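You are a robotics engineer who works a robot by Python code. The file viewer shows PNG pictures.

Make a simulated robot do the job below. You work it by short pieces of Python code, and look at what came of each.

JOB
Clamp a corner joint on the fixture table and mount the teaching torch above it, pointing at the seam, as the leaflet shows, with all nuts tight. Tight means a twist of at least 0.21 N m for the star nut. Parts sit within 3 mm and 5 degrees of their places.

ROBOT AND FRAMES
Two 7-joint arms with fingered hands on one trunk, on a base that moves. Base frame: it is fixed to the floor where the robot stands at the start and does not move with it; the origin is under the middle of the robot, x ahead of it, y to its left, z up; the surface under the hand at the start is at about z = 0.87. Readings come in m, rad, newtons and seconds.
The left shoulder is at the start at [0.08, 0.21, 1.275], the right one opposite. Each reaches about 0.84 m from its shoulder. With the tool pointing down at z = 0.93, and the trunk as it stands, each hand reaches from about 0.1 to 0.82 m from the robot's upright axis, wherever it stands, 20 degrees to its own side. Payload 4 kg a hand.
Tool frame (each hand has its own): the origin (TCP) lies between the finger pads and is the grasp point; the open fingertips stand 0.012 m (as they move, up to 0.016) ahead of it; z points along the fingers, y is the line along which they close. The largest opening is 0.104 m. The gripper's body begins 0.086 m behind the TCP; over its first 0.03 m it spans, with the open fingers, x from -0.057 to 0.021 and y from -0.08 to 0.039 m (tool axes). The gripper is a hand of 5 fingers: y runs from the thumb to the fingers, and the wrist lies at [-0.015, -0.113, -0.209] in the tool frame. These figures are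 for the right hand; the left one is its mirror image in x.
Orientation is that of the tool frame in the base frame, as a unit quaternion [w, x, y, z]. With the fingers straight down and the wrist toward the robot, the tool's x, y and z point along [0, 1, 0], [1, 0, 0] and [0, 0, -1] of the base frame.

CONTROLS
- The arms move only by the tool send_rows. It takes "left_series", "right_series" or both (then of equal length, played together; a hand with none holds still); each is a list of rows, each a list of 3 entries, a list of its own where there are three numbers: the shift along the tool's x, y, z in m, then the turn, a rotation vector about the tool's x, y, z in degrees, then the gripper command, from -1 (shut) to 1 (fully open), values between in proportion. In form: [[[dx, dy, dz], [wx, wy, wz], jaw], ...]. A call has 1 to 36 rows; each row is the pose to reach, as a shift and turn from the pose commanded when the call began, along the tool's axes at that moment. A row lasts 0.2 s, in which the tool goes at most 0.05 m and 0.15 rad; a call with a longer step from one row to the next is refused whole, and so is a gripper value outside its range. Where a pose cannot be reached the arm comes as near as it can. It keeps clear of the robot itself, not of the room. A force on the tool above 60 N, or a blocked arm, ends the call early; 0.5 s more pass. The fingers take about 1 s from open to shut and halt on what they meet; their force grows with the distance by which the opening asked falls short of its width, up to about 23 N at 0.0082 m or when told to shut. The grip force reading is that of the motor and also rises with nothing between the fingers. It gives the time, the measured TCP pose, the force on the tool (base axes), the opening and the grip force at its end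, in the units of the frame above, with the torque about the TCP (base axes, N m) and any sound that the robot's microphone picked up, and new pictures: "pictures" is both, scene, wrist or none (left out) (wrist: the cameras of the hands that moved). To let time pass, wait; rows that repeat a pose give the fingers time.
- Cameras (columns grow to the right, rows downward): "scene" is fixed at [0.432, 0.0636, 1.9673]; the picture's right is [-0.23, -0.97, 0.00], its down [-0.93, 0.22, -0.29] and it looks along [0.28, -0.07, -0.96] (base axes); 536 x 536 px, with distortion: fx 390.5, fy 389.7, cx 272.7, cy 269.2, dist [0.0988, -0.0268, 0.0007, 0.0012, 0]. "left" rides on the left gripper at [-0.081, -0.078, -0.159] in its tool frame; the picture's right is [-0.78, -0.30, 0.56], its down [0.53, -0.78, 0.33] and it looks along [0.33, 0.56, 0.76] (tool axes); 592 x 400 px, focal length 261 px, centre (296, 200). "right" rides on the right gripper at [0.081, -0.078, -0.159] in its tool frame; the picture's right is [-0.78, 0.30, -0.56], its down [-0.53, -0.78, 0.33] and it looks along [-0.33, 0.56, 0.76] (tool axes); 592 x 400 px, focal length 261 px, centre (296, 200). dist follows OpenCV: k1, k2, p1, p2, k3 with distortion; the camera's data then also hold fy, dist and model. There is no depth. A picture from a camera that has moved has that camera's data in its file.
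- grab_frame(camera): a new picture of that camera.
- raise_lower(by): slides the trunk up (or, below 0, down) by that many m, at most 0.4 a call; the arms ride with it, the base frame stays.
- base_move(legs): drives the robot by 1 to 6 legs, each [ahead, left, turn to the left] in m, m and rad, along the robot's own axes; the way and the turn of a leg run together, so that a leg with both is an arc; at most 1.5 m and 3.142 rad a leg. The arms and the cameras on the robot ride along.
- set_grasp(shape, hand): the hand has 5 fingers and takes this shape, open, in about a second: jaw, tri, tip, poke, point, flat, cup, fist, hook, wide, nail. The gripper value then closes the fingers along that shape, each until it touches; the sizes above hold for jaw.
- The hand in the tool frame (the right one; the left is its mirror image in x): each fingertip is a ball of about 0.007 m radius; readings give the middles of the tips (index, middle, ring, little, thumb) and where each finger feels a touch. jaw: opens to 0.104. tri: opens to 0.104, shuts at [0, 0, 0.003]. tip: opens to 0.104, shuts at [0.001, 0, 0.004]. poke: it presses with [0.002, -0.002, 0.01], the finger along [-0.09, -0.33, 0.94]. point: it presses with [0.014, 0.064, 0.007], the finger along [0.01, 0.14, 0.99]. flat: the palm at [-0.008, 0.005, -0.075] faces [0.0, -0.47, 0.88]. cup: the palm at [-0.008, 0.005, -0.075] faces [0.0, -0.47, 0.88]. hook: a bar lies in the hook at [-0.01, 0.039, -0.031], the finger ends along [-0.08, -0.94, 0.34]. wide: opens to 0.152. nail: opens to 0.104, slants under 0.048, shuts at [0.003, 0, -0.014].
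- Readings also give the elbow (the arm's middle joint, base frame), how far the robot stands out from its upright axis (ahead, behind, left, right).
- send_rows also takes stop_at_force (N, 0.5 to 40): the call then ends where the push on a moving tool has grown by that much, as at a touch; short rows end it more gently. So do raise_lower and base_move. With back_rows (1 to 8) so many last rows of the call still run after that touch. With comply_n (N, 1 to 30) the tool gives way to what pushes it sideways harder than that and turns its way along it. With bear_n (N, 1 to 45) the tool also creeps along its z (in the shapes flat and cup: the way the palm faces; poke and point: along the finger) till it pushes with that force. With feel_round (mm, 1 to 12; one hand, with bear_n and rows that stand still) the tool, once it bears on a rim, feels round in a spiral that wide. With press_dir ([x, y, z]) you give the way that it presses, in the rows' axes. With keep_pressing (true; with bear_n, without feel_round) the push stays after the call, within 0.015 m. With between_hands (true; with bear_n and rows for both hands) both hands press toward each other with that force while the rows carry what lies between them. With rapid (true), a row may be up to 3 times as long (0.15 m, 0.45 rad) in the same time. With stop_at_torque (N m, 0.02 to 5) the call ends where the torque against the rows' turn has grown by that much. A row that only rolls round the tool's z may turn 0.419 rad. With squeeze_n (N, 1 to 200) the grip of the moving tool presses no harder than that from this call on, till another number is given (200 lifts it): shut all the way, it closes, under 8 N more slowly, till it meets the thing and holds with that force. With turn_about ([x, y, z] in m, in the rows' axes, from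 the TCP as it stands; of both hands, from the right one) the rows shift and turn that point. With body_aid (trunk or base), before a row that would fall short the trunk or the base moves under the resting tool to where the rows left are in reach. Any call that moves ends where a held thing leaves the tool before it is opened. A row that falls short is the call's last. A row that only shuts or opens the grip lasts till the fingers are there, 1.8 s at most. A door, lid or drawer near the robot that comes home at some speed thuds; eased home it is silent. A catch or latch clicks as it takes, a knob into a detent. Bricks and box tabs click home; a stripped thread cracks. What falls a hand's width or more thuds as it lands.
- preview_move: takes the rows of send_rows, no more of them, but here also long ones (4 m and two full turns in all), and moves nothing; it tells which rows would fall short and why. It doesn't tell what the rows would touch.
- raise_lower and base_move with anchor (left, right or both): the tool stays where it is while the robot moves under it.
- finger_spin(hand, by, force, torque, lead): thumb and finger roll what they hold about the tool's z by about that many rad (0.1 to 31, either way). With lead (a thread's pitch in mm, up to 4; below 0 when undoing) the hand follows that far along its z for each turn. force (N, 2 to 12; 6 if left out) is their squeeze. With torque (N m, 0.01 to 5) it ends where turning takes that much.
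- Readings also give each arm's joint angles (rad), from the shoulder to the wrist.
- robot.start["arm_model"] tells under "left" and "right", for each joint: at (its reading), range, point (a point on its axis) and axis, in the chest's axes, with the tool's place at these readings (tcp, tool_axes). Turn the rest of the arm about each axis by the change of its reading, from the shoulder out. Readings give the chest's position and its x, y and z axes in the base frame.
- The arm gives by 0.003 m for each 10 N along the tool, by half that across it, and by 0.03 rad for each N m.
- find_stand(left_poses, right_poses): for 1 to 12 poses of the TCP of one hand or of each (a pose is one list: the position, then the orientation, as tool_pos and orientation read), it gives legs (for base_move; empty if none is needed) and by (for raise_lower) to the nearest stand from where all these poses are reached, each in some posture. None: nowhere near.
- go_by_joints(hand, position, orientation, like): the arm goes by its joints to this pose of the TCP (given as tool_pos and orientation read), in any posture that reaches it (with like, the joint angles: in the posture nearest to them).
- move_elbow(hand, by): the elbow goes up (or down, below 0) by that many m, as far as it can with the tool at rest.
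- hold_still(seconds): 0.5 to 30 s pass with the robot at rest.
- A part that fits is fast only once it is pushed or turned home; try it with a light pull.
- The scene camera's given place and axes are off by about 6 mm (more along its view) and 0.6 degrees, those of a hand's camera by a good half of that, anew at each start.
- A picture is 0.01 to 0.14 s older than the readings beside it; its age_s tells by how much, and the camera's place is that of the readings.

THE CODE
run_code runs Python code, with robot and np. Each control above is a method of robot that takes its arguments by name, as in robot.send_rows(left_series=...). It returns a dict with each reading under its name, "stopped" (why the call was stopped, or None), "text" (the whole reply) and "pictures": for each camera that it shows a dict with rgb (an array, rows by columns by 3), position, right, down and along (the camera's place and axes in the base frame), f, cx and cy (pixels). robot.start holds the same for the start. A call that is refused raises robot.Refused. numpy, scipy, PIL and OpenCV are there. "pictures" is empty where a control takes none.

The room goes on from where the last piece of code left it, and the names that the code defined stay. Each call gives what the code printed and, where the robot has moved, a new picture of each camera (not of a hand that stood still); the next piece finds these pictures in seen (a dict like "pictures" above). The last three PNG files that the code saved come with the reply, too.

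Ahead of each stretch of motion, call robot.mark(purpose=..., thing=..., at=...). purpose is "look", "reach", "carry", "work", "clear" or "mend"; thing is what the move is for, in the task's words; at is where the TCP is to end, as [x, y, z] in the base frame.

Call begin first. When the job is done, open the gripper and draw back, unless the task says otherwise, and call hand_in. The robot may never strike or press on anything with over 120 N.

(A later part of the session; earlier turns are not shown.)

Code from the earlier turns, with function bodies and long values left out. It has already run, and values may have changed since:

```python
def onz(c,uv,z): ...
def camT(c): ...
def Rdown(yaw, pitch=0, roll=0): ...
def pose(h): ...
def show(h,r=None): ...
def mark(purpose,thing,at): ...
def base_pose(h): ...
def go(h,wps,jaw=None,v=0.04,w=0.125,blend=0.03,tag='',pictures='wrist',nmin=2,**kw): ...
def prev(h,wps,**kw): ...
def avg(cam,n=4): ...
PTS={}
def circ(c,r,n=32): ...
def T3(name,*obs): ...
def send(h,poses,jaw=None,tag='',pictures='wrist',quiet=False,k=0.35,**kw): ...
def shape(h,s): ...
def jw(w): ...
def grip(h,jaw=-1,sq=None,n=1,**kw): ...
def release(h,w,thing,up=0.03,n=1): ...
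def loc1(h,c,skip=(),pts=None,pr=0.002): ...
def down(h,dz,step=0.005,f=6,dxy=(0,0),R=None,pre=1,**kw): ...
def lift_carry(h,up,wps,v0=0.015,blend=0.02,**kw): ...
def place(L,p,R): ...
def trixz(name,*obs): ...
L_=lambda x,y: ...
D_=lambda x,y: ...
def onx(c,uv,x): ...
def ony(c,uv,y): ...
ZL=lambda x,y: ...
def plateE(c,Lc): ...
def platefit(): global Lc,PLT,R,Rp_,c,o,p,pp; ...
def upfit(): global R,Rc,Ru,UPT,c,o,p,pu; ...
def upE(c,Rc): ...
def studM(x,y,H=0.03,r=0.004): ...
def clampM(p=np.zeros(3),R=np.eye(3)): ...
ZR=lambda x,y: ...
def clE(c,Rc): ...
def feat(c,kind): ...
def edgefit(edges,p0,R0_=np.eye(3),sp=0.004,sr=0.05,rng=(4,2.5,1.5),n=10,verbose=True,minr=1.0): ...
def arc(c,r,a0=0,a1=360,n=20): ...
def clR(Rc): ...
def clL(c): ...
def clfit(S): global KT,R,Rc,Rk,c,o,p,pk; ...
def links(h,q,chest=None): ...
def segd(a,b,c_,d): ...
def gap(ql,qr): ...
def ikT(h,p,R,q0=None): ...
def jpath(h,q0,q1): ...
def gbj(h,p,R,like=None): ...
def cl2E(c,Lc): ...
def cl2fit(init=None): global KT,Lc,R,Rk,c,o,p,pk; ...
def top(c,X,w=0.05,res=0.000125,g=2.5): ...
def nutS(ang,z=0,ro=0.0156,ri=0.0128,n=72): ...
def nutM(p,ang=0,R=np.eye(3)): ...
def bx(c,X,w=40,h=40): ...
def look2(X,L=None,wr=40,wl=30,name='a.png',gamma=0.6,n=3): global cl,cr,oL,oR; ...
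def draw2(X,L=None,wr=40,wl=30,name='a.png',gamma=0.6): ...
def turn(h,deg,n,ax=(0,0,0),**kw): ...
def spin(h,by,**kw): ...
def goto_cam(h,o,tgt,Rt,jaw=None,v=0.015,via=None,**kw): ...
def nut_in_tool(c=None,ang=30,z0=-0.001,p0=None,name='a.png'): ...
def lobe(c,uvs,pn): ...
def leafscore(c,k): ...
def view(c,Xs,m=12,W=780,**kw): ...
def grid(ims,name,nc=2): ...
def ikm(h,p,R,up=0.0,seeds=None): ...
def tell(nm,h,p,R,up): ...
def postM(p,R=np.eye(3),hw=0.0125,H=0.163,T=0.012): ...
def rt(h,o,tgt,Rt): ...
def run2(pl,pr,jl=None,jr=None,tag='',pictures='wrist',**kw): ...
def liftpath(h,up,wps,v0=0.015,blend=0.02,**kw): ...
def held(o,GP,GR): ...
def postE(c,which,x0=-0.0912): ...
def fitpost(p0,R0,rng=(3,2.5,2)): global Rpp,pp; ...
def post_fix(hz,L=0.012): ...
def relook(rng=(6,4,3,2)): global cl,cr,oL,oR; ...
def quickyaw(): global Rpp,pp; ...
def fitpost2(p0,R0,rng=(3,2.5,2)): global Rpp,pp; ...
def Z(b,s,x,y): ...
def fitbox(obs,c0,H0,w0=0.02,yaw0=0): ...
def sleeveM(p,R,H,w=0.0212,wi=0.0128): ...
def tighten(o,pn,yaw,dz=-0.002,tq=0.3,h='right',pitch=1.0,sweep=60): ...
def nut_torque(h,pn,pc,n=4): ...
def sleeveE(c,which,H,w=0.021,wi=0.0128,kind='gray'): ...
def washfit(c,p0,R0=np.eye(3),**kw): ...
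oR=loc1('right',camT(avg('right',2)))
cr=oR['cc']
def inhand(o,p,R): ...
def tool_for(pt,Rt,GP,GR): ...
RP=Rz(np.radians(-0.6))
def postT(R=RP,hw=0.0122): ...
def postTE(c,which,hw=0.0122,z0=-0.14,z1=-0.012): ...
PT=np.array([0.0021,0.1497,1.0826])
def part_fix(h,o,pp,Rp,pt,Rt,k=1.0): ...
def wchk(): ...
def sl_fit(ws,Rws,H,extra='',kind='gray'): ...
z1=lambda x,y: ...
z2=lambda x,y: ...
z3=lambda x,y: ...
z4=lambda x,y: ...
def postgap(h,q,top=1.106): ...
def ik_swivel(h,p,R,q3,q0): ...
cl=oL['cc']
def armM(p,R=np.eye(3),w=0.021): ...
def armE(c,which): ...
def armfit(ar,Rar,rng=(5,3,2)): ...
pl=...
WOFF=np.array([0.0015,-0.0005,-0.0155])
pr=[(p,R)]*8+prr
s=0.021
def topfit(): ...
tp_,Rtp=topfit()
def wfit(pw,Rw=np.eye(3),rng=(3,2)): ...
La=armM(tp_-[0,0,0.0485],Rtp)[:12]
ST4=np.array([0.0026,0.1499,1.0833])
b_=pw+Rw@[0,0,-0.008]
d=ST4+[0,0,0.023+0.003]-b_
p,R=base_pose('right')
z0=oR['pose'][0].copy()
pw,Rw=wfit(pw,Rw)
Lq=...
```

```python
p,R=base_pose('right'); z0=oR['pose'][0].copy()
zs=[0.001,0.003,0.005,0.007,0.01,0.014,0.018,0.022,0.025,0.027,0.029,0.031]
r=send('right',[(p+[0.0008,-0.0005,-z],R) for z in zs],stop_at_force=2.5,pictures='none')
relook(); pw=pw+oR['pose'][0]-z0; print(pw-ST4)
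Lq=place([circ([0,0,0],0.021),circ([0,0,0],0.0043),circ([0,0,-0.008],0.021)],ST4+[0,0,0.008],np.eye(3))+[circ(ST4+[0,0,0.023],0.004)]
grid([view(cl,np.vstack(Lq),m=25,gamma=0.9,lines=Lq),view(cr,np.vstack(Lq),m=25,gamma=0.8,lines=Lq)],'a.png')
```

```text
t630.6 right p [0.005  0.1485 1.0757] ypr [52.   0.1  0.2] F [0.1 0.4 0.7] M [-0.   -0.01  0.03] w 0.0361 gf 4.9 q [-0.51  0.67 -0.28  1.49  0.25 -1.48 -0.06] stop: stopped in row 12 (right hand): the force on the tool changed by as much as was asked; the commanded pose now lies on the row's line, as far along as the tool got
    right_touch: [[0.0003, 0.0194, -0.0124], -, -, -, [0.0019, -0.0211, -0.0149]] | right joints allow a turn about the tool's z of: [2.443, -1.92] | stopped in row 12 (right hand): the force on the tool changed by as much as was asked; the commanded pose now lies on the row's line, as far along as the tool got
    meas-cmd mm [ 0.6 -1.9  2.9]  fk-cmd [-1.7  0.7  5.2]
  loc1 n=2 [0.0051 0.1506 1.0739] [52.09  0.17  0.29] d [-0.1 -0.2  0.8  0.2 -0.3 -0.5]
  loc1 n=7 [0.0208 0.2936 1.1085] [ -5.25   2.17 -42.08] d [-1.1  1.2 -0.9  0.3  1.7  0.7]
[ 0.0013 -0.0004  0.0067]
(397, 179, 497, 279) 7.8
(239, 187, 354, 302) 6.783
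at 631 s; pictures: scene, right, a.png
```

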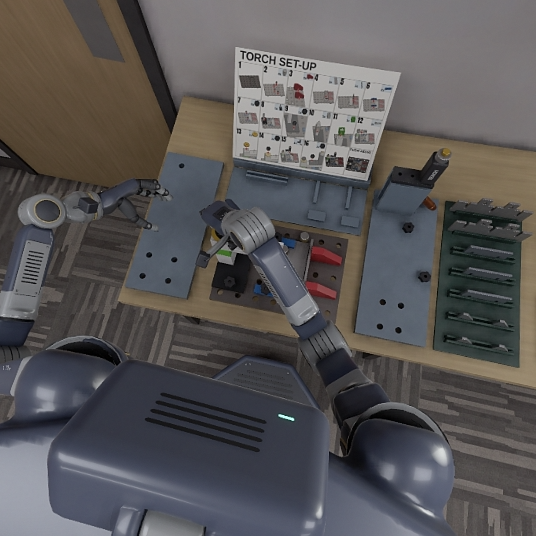

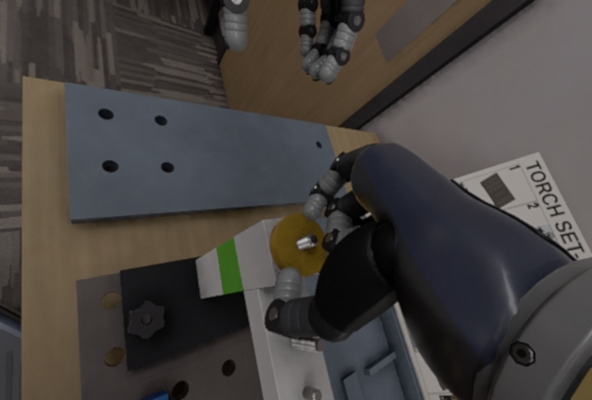

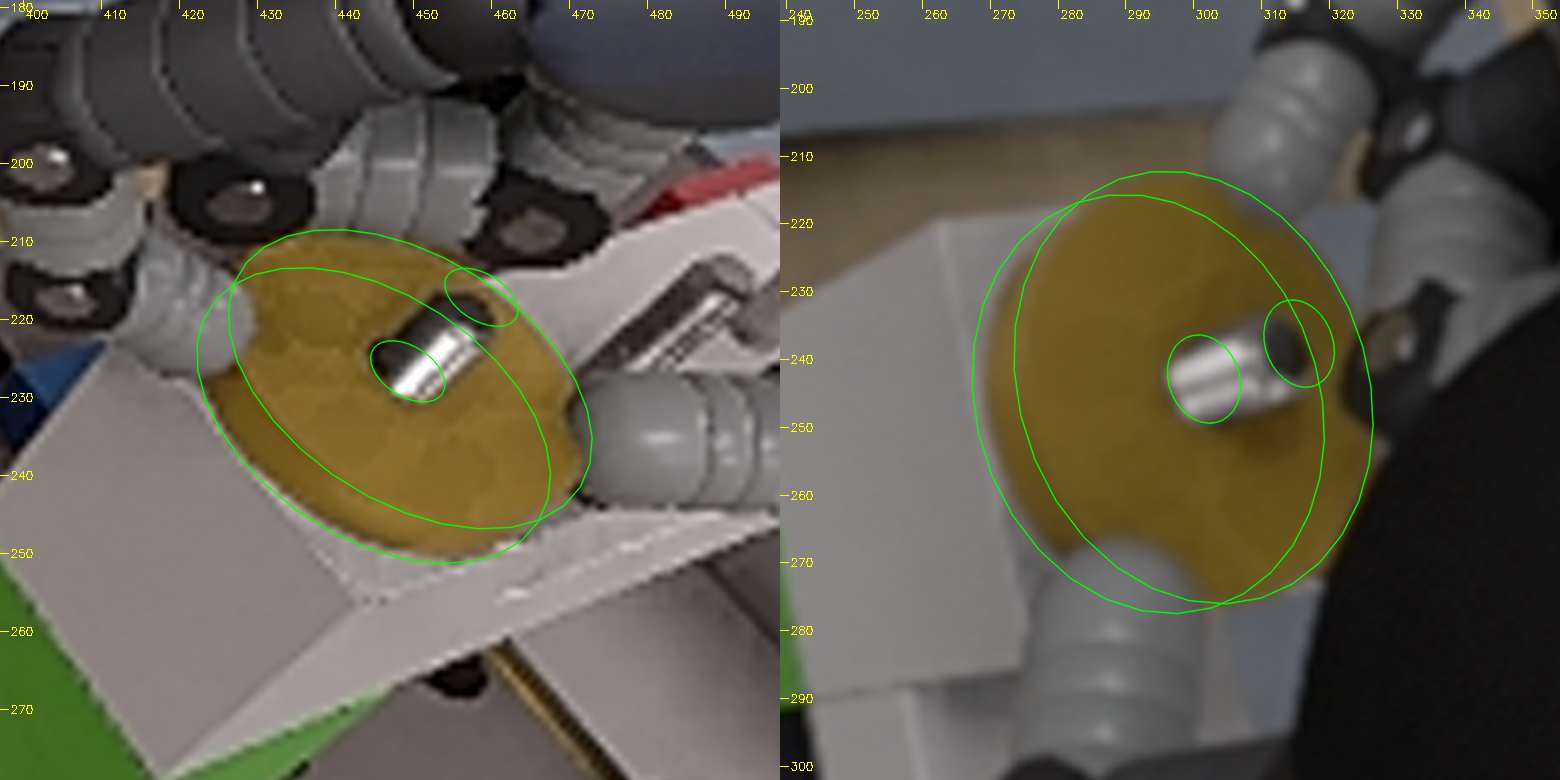

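```python
release('right',0.048,'yellow washer',up=0.05)
p,R=base_pose('right'); nd=np.array(PTS['nutD']); print(nd); Rn=Rdown(15,1.5,0)
hov=np.array([nd[0],nd[1],0.922])
mark('reach','star nut',[nd[0],nd[1],0.891])
r=lift_carry('right',0.02,[(p+[0,-0.005,0.05],R),(np.array([0.02,-0.06,1.125]),Rdown(42,1,0)),(np.array([0.055,-0.35,1.02]),Rdown(19,1.5,0)),(hov+[0,0,0.035],Rn),(hov,Rn)],v0=0.02,blend=0.03,pictures='none')
shape('right','tip')
oR=loc1('right',camT(avg('right',3))); cr=oR['cc']
oL=loc1('left',camT(avg('left',4))); cl=oL['cc']; VL4=cl
La=armM(np.array([ST4[0],ST4[1],1.0348]),RP)
grid([view(cr,[nd],m=50,gamma=0.6,lines=nutM(nd,-15)),view(cl,np.vstack(La),m=15,gamma=1.0,lines=La)],'a.png')
```

```text
[ 0.0636 -0.4016  0.8915]
t637.0 right p [ 0.0625 -0.3999  0.9232] ypr [15.   1.6 -0. ] F [ 0.2  0.3 -0.2] M [-0.02 -0.01  0.  ] w 0.0475 gf 0.1 q [ 0.47  0.41  0.23  1.28  0.47 -1.3  -1.  ] stop: None
    right joints allow a turn about the tool's z of: [3.142, -1.571]
    meas-cmd mm [-1.1  1.7  1.2]  fk-cmd [-1.9  0.3  4. ]
tip 0.0928 [[0.0, 0.0573, 0.0028], [-0.0087, -0.0036, -0.0467], [-0.0249, -0.0068, -0.0552], [-0.0353, -0.0074, -0.0624], [0.001, -0.0589, 0.002]]
  loc1 n=0 [ 0.0631 -0.4003  0.9217] [14.96  1.79  0.08] d [0. 0. 0. 0. 0. 0.]
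  loc1 n=8 [0.0205 0.2931 1.1089] [ -5.26   2.22 -42.05] d [0.2 1.  0.8 0.4 1.6 0.6]
(220, 205, 320, 305) 7.8
(378, 148, 556, 326) 4.382
at 642 s; pictures: scene, right, a.png
```

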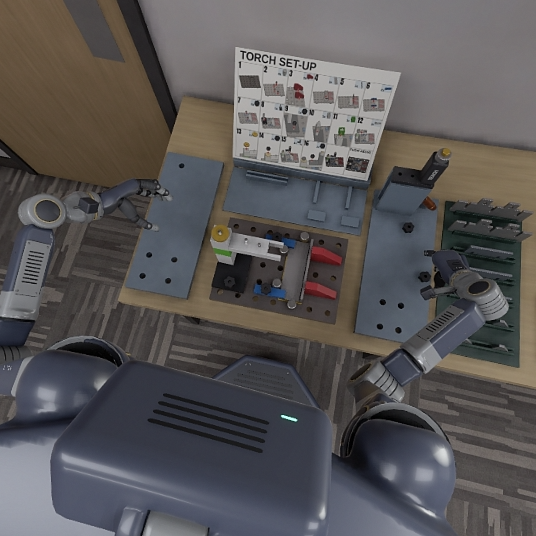

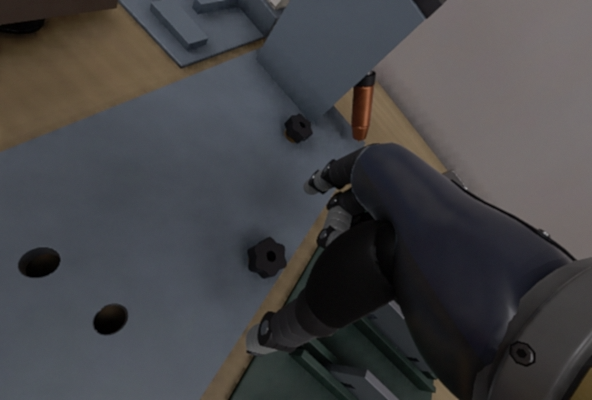

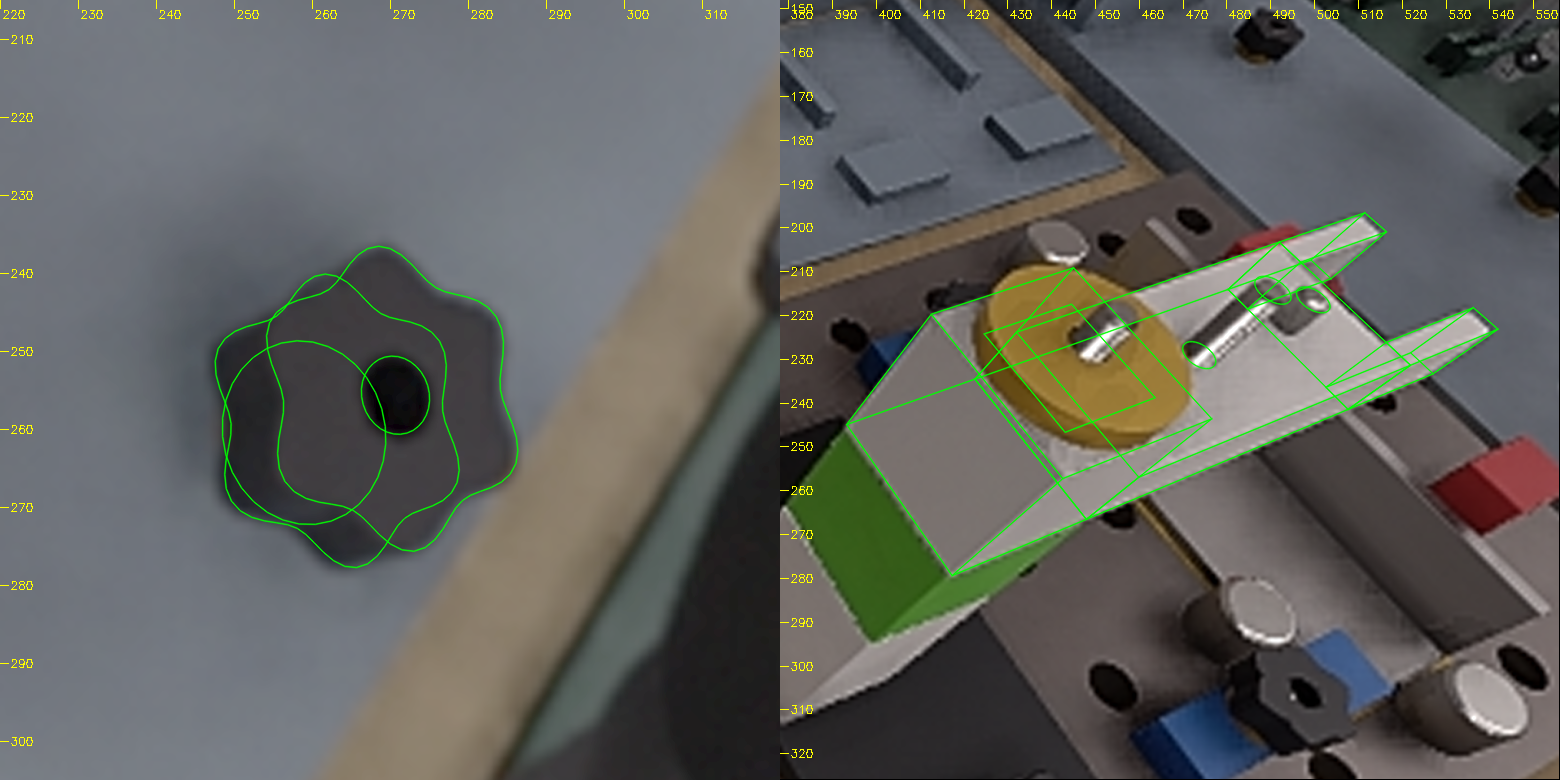

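```python
import inspect
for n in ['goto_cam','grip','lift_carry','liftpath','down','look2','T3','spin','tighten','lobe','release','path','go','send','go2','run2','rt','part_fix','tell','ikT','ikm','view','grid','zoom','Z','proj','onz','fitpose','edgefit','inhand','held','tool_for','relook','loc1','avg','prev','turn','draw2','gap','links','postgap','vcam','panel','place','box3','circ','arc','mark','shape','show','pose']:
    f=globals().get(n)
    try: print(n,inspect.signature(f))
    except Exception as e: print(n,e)
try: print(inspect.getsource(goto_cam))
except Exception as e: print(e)
print(pose('right'),oR['pose'])
```

```text
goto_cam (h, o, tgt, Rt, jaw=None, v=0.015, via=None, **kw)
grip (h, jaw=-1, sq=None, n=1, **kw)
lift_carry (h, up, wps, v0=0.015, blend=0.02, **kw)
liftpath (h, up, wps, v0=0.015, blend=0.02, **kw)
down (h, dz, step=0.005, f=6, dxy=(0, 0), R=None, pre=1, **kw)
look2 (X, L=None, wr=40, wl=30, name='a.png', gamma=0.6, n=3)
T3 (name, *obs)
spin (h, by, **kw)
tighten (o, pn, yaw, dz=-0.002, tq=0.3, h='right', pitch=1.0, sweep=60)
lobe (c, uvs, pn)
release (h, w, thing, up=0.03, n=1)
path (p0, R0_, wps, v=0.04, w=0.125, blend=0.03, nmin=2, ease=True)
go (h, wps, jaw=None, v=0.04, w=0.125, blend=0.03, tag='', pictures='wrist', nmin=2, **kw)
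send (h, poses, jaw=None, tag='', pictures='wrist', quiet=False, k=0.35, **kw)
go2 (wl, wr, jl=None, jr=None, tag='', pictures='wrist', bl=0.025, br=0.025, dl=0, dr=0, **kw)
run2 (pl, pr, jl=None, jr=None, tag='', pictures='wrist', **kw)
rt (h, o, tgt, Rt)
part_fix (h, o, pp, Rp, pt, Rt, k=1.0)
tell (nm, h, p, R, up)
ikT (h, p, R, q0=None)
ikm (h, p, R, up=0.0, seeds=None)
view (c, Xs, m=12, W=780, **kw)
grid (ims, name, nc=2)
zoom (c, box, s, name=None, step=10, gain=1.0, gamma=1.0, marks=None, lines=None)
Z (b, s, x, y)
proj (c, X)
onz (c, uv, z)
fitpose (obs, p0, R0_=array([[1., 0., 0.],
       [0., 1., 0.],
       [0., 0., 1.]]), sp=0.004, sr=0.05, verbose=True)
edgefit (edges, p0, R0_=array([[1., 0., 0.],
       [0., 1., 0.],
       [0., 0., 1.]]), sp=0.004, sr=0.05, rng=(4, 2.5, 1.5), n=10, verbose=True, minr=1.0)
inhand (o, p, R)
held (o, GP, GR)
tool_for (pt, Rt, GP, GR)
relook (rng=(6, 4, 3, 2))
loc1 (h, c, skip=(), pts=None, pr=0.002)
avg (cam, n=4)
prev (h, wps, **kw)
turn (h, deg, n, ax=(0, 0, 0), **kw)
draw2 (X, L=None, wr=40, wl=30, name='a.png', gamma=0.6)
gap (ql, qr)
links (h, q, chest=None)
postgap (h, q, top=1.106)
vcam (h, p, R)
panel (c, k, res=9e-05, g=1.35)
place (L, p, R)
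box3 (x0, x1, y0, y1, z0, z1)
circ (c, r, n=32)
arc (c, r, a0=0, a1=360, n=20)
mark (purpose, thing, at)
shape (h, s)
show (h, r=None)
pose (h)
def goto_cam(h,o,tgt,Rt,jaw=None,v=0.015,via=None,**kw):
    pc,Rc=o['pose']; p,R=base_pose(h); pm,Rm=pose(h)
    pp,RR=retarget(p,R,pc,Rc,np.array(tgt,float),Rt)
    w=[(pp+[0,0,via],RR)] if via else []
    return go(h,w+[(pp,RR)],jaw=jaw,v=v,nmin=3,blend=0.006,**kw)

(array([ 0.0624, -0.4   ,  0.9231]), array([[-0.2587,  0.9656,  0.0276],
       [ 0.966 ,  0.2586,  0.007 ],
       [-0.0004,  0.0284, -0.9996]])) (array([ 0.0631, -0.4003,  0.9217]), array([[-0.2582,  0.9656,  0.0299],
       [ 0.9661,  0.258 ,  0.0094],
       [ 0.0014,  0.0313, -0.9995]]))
at 642 s; pictures: none, as the robot has not moved
```

```python
mark('reach','star nut',nd)
r=goto_cam('right',oR,nd-[0,0,0.0015],Rn,jaw=jw(0.042),via=0.013)
r=grip('right',-1,sq=10) if 'h' in inspect.signature(grip).parameters else None
show('right',r)
look2(nd)
```

```text
t644.2 right p [ 0.0644 -0.4022  0.8905] ypr [15.1  1.2  0. ] F [-0.9  0.5  0. ] M [ 0.05 -0.01 -0.01] w 0.0411 gf 0.0 q [ 0.47  0.4   0.23  1.19  0.48 -1.22 -1.05] stop: None
    right joints allow a turn about the tool's z of: [2.967, -1.222]
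    meas-cmd mm [ 0.7  0.1 -0.2]  fk-cmd [-2.2  1.6  2.1]
t645.5 right p [ 0.0644 -0.4021  0.8905] ypr [15.1  1.1  0. ] F [0.5 0.2 0.3] M [-0.03  0.03  0.  ] w 0.0256 gf 9.8 q [ 0.47  0.4   0.23  1.19  0.48 -1.22 -1.05] stop: None
    left_mean force: [-0.23, 0.14, 0.12] | right_mean force: [0.07, 0.02, -0.29] | right_touch: [[-0.0011, 0.0138, 0.0035], -, -, -, [-0.0012, -0.0165, 0.0033]] | right joints allow a turn about the tool's z of: [2.967, -1.222]
    meas-cmd mm [ 0.4  0.1 -0.1]  fk-cmd [-2.2  1.3  2.9]
    tips [[0.0006, 0.0179, 0.004], [-0.0079, -0.0041, -0.0522], [-0.0257, -0.007, -0.0599], [-0.0364, -0.0077, -0.0664], [0.0004, -0.0234, 0.0026]]
t645.5 right p [ 0.0644 -0.4021  0.8905] ypr [15.1  1.1  0. ] F [0.5 0.2 0.3] M [-0.03  0.03  0.  ] w 0.0256 gf 9.8 q [ 0.47  0.4   0.23  1.19  0.48 -1.22 -1.05] stop: None
    left_mean force: [-0.23, 0.14, 0.12] | right_mean force: [0.07, 0.02, -0.29] | right_touch: [[-0.0011, 0.0138, 0.0035], -, -, -, [-0.0012, -0.0165, 0.0033]] | right joints allow a turn about the tool's z of: [2.967, -1.222]
  loc1 n=0 [ 0.0627 -0.4002  0.889 ] [15.06  1.05  0.04] d [0. 0. 0. 0. 0. 0.]
  loc1 n=9 [0.0205 0.2931 1.1089] [ -5.25   2.21 -42.05] d [0.3 1.2 0.8 0.4 1.7 0.9]
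at 645 s; pictures: scene, right, a.png
```

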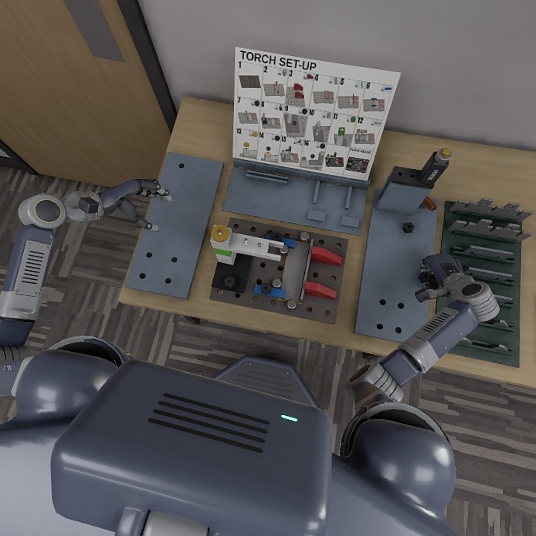

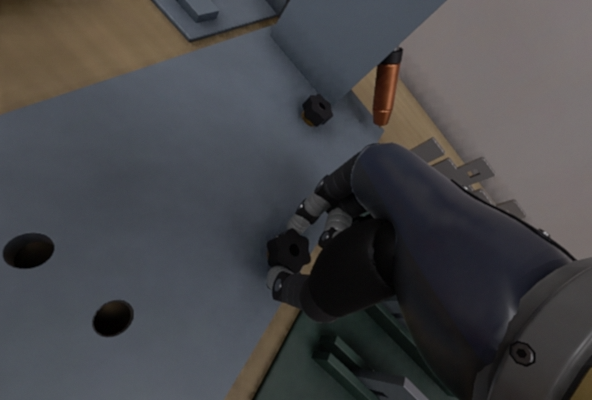

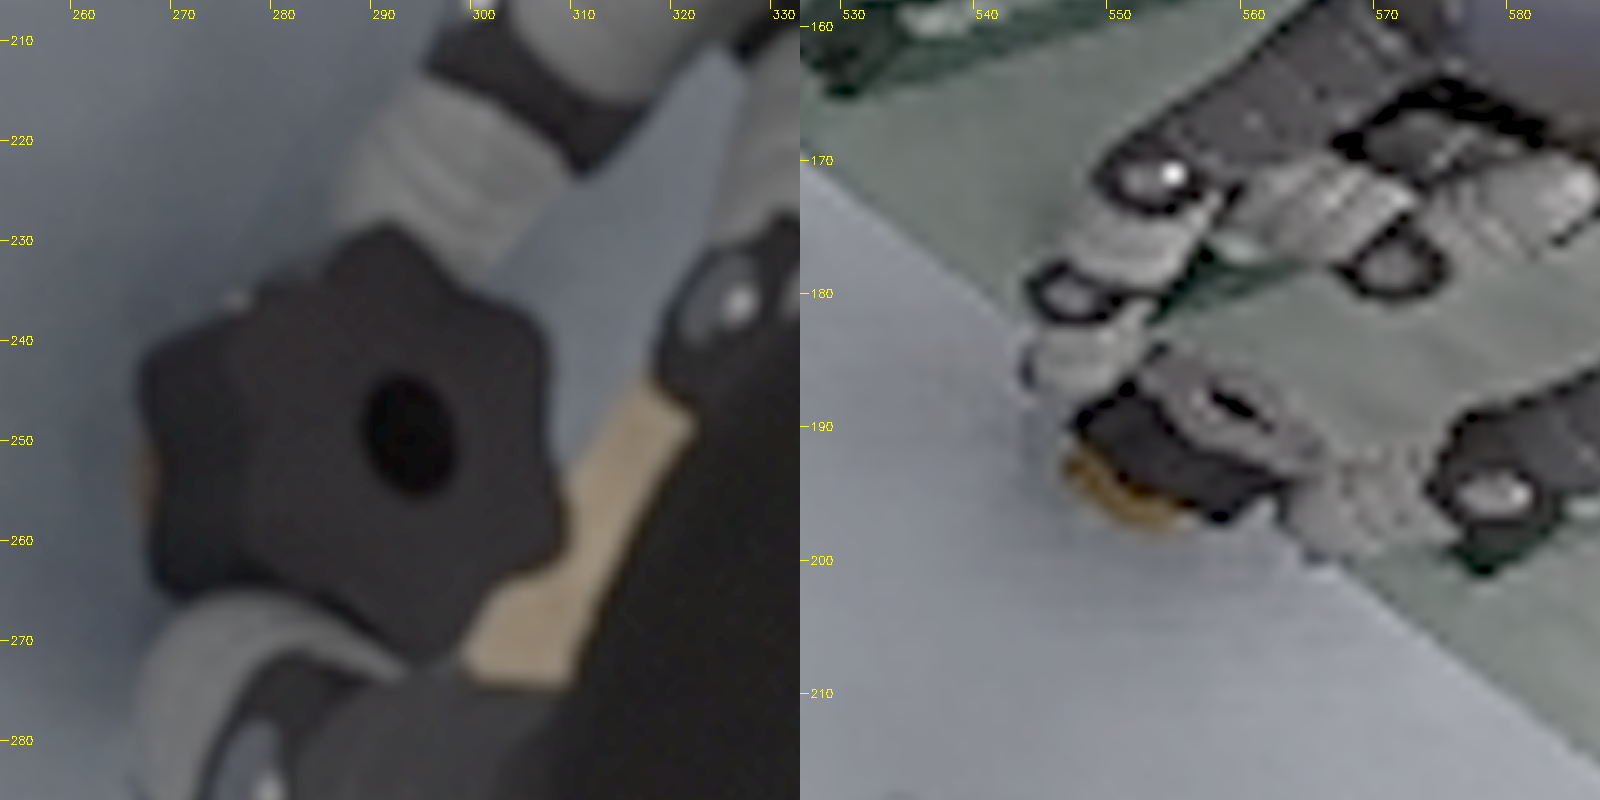

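```python
Rt=Rdown(50,1.0,0)
tgt=np.array([0.0026,0.1499,1.1325])
wps=[([0.055,-0.34,1.0],Rdown(20,1,0)),([0.02,-0.08,1.14],Rdown(38,1,0)),([0.0035,0.12,1.146],Rt),(tgt,Rt)]
wps=[(np.array(p,float),R) for p,R in wps]
print(prev('right',wps))
for p,R in wps: tell('w','right',p,R,0.0)
for y in (50,29,70,90): tell('y%d'%y,'right',np.array([0.0026,0.1499,1.111]),Rdown(y,1,0),0.0)
```

```text
19 every row is in reach
right fingertips at the last pose, as now bent (base frame): [[0.826, 0.112, 1.129], [0.808, 0.095, 1.184], [0.813, 0.078, 1.192], [0.817, 0.068, 1.198], [0.789, 0.094, 1.129]]
None
w                      up 0.00 [ 0.73  0.41 -0.28  1.56  0.57 -1.46 -0.71] 0.0 0.0 elbow [-0.3  -0.28  1.08] margin 0.55
w                      up 0.00 [ 0.72  1.05 -1.22  1.92  0.94 -1.41  0.31] 0.0 0.0 elbow [-0.19 -0.4   1.2 ] margin 0.60
w                      up 0.00 [-0.06  0.97 -0.87  1.61  0.65 -1.52  0.29] 0.0 0.0 elbow [-0.13 -0.21  1.18] margin 0.49
w                      up 0.00 [-0.12  1.   -0.93  1.53  0.64 -1.44  0.35] 0.0 0.0 elbow [-0.12 -0.2   1.19] margin 0.56
y50                    up 0.00 [-0.14  0.91 -0.89  1.52  0.56 -1.42  0.3 ] 0.0 0.0 elbow [-0.14 -0.2   1.17] margin 0.58
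y29                    up 0.00 [-0.25  0.9  -0.88  1.53  0.3  -1.57  0.69] 0.0 0.0 elbow [-0.15 -0.17  1.16] margin 0.44
y70                    up 0.00 [-0.04  1.02 -1.    1.43  0.93 -1.3  -0.06] 0.0 0.0 elbow [-0.12 -0.22  1.19] margin 0.71
y90                    up 0.00 [-0.04  1.1  -1.02  1.27  1.24 -1.3  -0.51] 0.0 0.0 elbow [-0.11 -0.22  1.21] margin 0.70
at 645 s; pictures: scene
```

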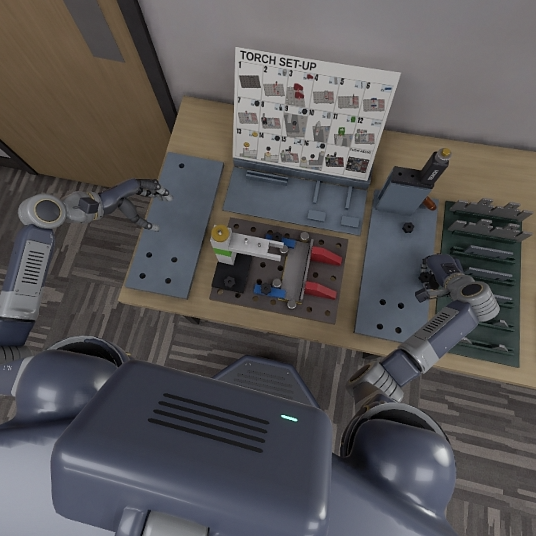

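```python
mark('carry','star nut',tgt)
r=lift_carry('right',0.02,wps)
look2(np.array([0.0026,0.1499,1.118]),wr=45,wl=45)
print(oR['pose'][0],oL['pose'][0])
```

```text
t651.0 right p [0.0027 0.152  1.1322] ypr [50.1  1.2  0.1] F [ 0.5 -0.1 -0.1] M [0.02 0.03 0.02] w 0.0263 gf 4.5 q [-0.51  0.78 -0.3   1.54  0.26 -1.61  0.02] stop: None
    right_touch: [[-0.0024, 0.014, 0.0037], -, -, -, [-0.0028, -0.0167, 0.0028]] | right joints allow a turn about the tool's z of: [2.269, -2.094]
    meas-cmd mm [ 0.1  2.1 -0.3]  fk-cmd [-3.   2.   0.4]
  loc1 n=3 [0.0026 0.1518 1.1297] [50.21  1.05  0.04] d [ 0.5 -0.2  0.7  0.5 -0.7 -0.8]
  loc1 n=8 [0.0206 0.2937 1.1091] [ -5.25   2.18 -42.01] d [-0.2  1.   1.1  0.3  0.4  0.8]
[0.0026 0.1518 1.1297] [0.0206 0.2937 1.1091]
at 651 s; pictures: scene, right, a.png
```

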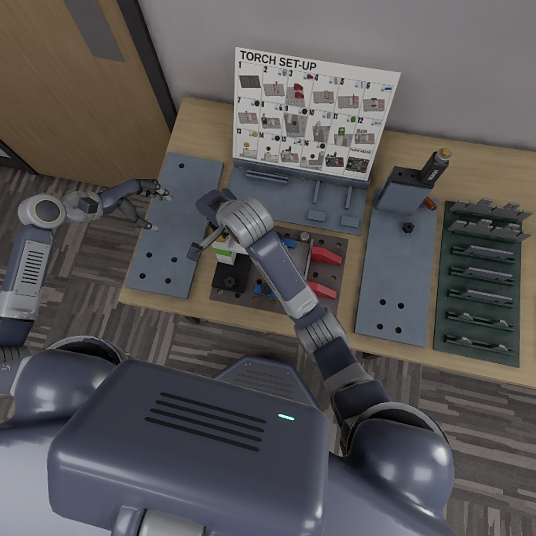

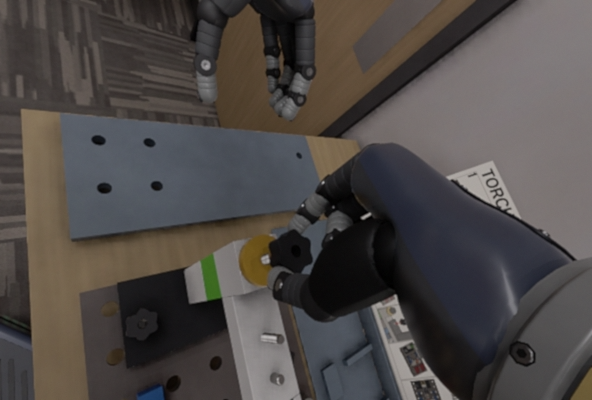

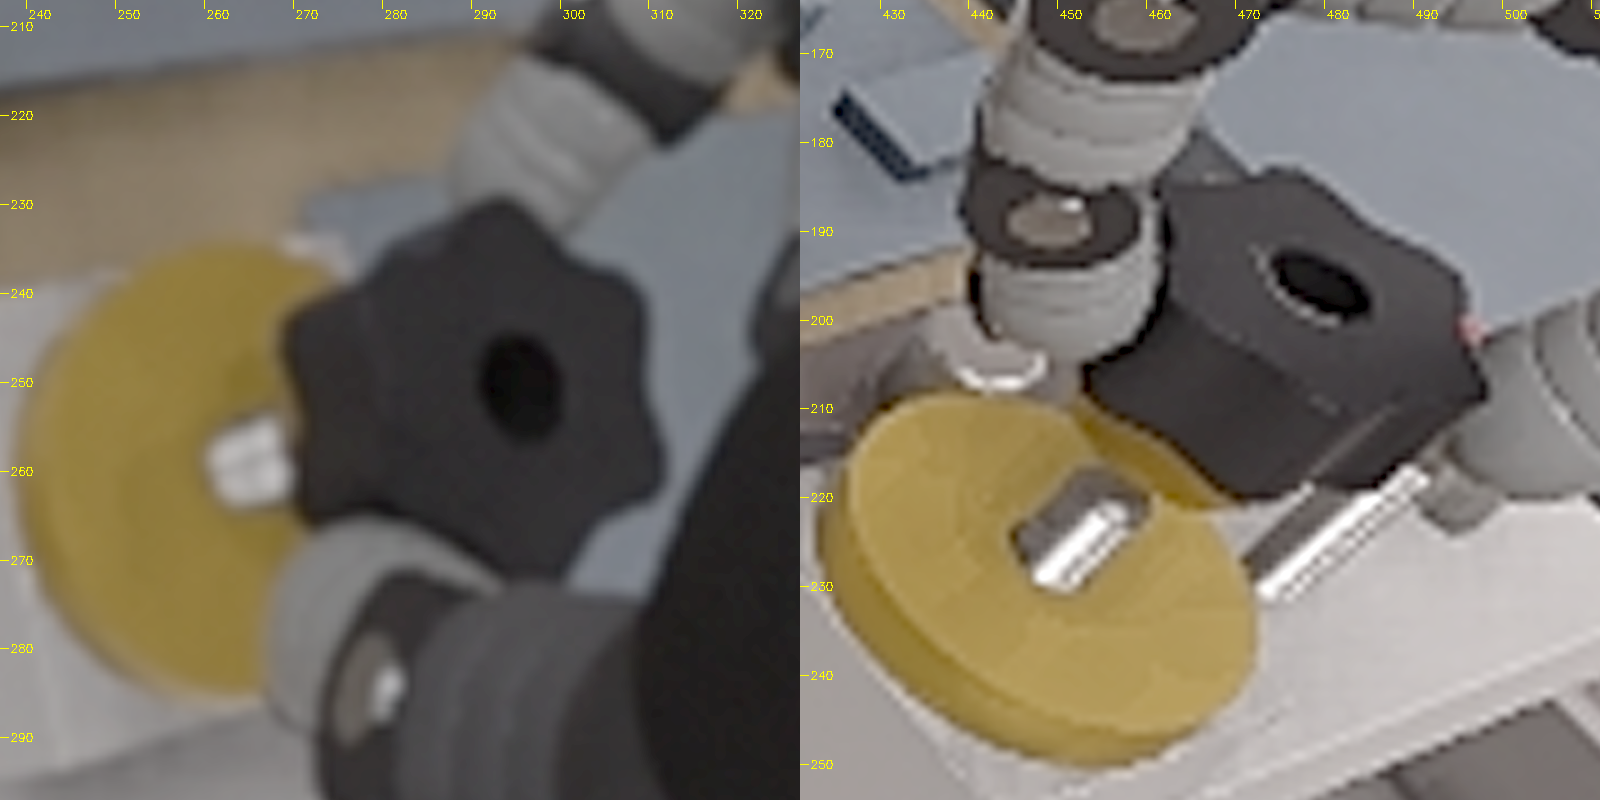

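```python
pn=T3('nut',(cr,(295.6,250.7)),(cl,(479.6,196.1)))
print(pn)
print('stud top L',onz(cl,(456.1,219.6),1.1043),'stud base L',onz(cl,(449.0,226.2),1.091),'stud base R',onz(cr,(264.2,259.6),1.091))
L=[circ([0.0026,0.1499,1.1043],0.004),circ([0.0026,0.1499,1.091],0.004),circ([0.0026,0.1499,1.091],0.0215)]
draw2(np.array([0.0026,0.1499,1.115]),L,wr=45,wl=45)
```

```text
nut [0.0031 0.1478 1.1339] [[-0.2, 0.0], [-0.0, -0.2]]
[0.0031 0.1478 1.1339]
stud top L [0.0019 0.1517 1.1043] stud base L [0.003  0.1491 1.091 ] stud base R [0.0018 0.1494 1.091 ]
at 651 s; pictures: a.png
```

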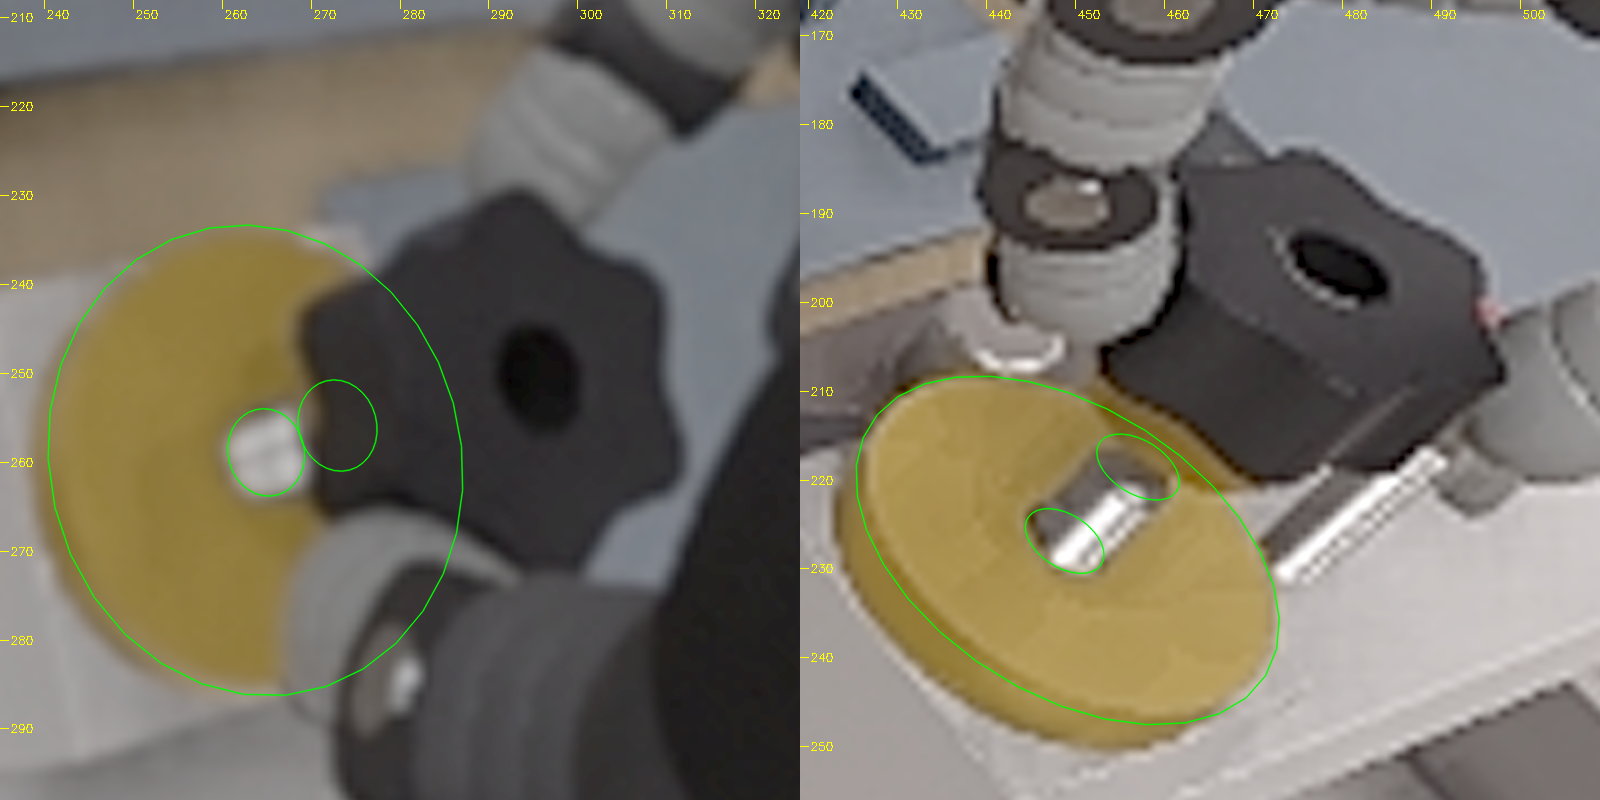

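```python
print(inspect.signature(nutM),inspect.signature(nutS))
print(lobe(cl,[(461.2,184.2),(476,183.2),(494.8,195.5),(498,208)],pn))
try:
    L=nutM(pn,20)
    draw2(np.array([0.0026,0.1499,1.12]),L,wr=40,wl=40)
except Exception as e: print(e)
```

```text
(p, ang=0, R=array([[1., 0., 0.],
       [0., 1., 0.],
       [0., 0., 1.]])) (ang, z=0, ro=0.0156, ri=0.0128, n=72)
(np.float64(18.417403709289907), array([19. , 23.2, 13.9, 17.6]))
at 651 s; pictures: a.png
```

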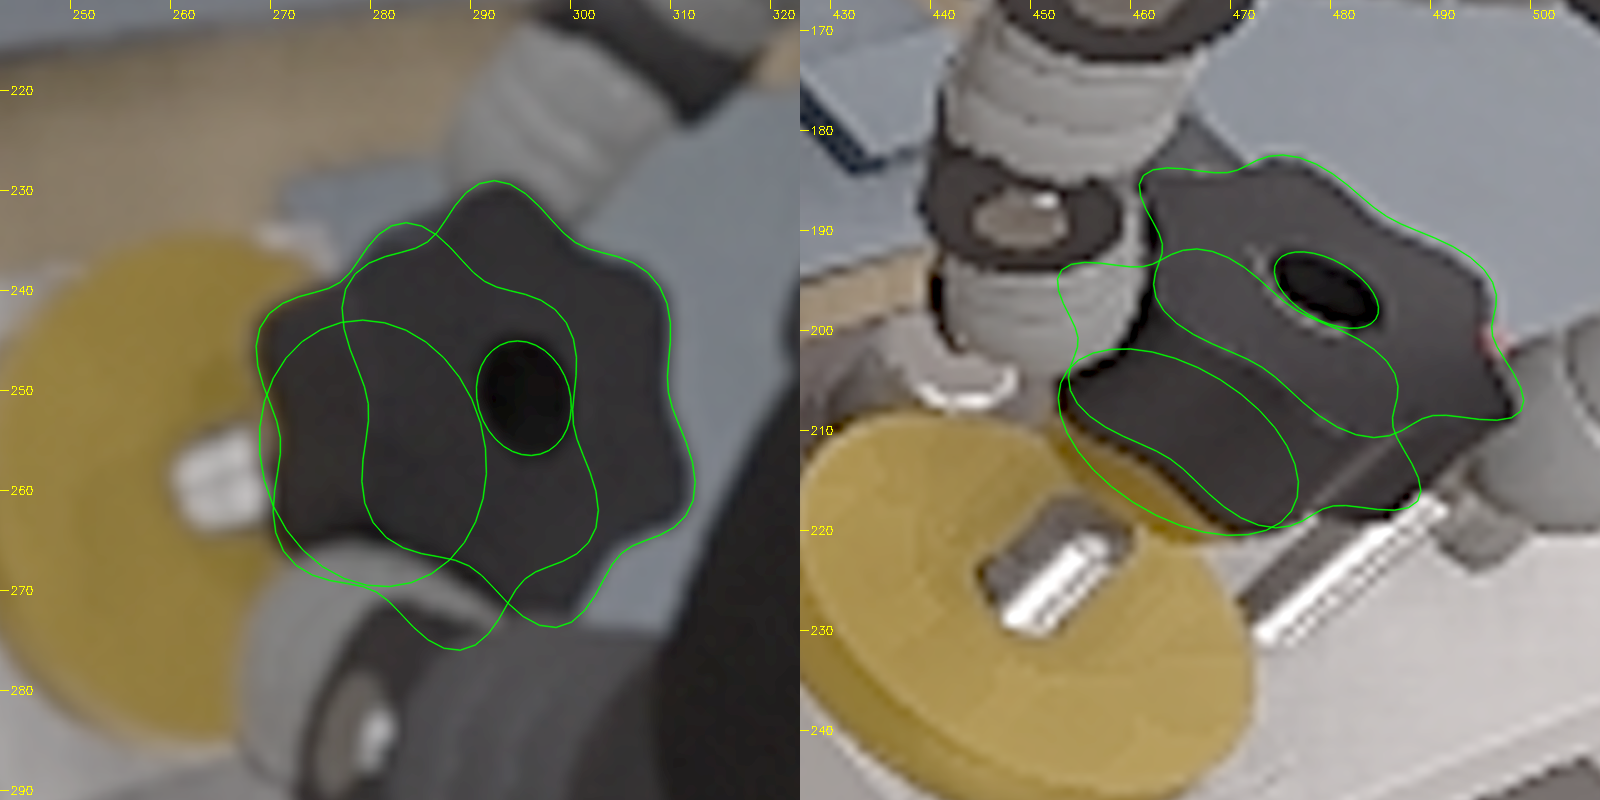

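```python
_send=send
def send(h,poses,jaw=None,**kw):
    print(h,[np.round(p[0],4).tolist() for p in poses],jaw,kw); return None
try:
    down('right',0.02,step=0.003,f=3,dxy=(-0.0007,0.0016))
except Exception as e: print('exc',e)
send=_send
print(base_pose('right')[0])
```

```text
right [[0.0019, 0.1522, 1.1324], [0.0019, 0.1522, 1.1295], [0.0019, 0.1522, 1.1267], [0.0019, 0.1522, 1.1238], [0.0019, 0.1522, 1.121], [0.0019, 0.1522, 1.1181], [0.0019, 0.1522, 1.1153], [0.0019, 0.1522, 1.1124]] None {'stop_at_force': 3}
[0.0026 0.1506 1.1324]
at 651 s; pictures: none, as the robot has not moved
```

```python
mark('carry','star nut',[0.0024,0.1497,1.115])
r=down('right',0.021,step=0.003,f=3,dxy=(-0.0007,0.0015))
look2(np.array([0.0026,0.1499,1.108]),wr=40,wl=40)
print(oR['pose'][0])
```

```text
t653.4 right p [-0.0009  0.1528  1.1151] ypr [50.1  1.2  0.1] F [-0.7  0.6 -0.3] M [-0.   -0.04  0.03] w 0.0263 gf 6.4 q [-0.51  0.74 -0.31  1.53  0.25 -1.57  0.02] stop: stopped in row 8 (right hand): the force on the tool changed by as much as was asked; the commanded pose now lies on the row's line, as far along as the tool got
    right_touch: [[-0.0012, 0.0144, 0.0038], -, -, -, [-0.0018, -0.016, 0.0031]] | right joints allow a turn about the tool's z of: [2.443, -2.094] | stopped in row 8 (right hand): the force on the tool changed by as much as was asked; the commanded pose now lies on the row's line, as far along as the tool got
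    meas-cmd mm [-2.8  0.7  3.7]  fk-cmd [-4.2  2.4  3.5]
  loc1 n=2 [0.0013 0.1544 1.1117] [50.13  1.02  0.03] d [ 0.3 -0.3  1.5  0.1 -0.5 -0.5]
  loc1 n=8 [0.0207 0.2936 1.1092] [ -5.25   2.18 -42.01] d [-0.3  0.9  1.1  0.1  0.5  0.7]
[0.0013 0.1544 1.1117]
at 653 s; pictures: scene, right, a.png
```

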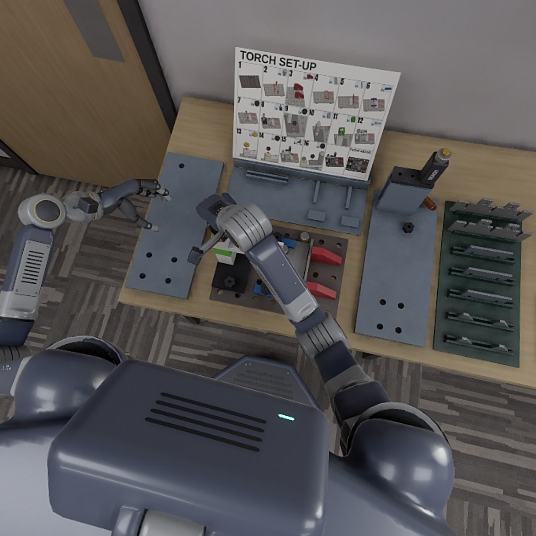

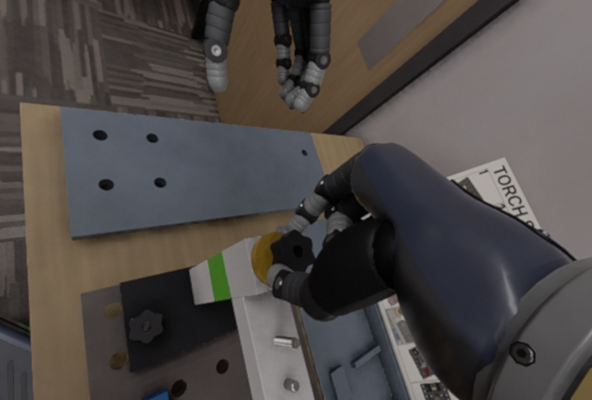

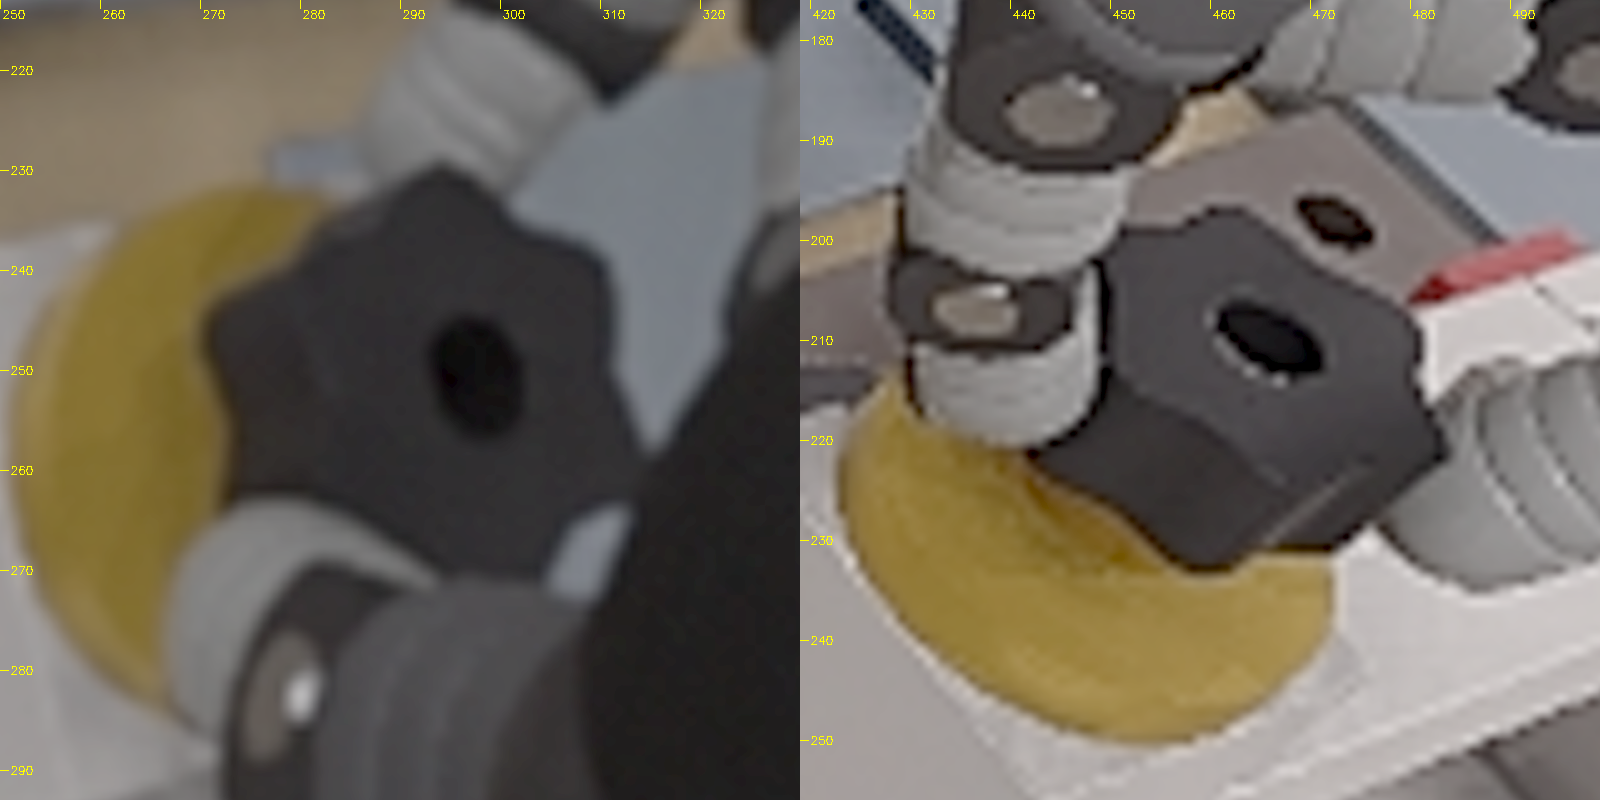

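```python
pn=T3('nut',(cr,(297.7,250.6)),(cl,(465.9,209.9)))
print(pose('right')[0],oR['pose'][0])
```

```text
nut [0.0024 0.1499 1.1174] [[-0.1, 0.0], [-0.0, -0.1]]
[-0.0009  0.1528  1.1151] [0.0013 0.1544 1.1117]
at 653 s; pictures: none, as the robot has not moved
```

```python
mark('work','star nut',[0.0024,0.1499,1.111])
r=spin('right',22.5,torque=0.1,lead=1.25)
print(r['text'][-500:])
look2(np.array([0.0026,0.1499,1.108]),wr=40,wl=40)
print(oR['pose'][0])
```

```text
t722.4 right p [0.0024 0.1527 1.1105] ypr [27.7  0.7  0.6] F [-0.9 -0.4 -0.4] M [-0.02  0.02  0.01] w 0.0389 gf 0.0 q [-0.61  0.73 -0.32  1.54 -0.03 -1.62  0.42] stop: the twist at the wrist rose to the torque asked for
    left_mean force: [-0.08, -0.17, -0.01] | right_mean force: [0.15, 0.21, -0.21] | fingers rolled: 20.769 | strokes: 29 | stopped: the twist at the wrist rose to the torque asked for
dt 69.0
], [0.0006, -0.0269, 0.0028]]
right_joint angles: [-0.606, 0.731, -0.321, 1.536, -0.033, -1.625, 0.415]
right_elbow: [0.5038, -0.0479, 1.1203]
trunk travel left (down, up): [-0.733, 0.107]
robot x, y, heading: [0.3343, 0.1542, -0.439]
stands out: [0.539, 0.27, 0.529, 0.297]
chest position: [0.3408, 0.1554, 1.3573]
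chest axes: [[0.905, -0.4254, -0.0021], [0.4254, 0.905, -0.0017], [0.0026, 0.0007, 1.0]]
fingers rolled: 20.769
strokes: 29
stopped: the twist at the wrist rose to the torque asked for
  loc1 n=4 [0.0017 0.1536 1.1079] [27.82  0.59  0.62] d [ 0.5  0.4  2.2  0.3 -0.8 -0.6]
  loc1 n=7 [0.0205 0.2938 1.1095] [ -5.24   2.2  -42.  ] d [-0.2  0.9  0.8  0.1  0.8  0.7]
[0.0017 0.1536 1.1079]
at 722 s; pictures: scene, right, a.png
```

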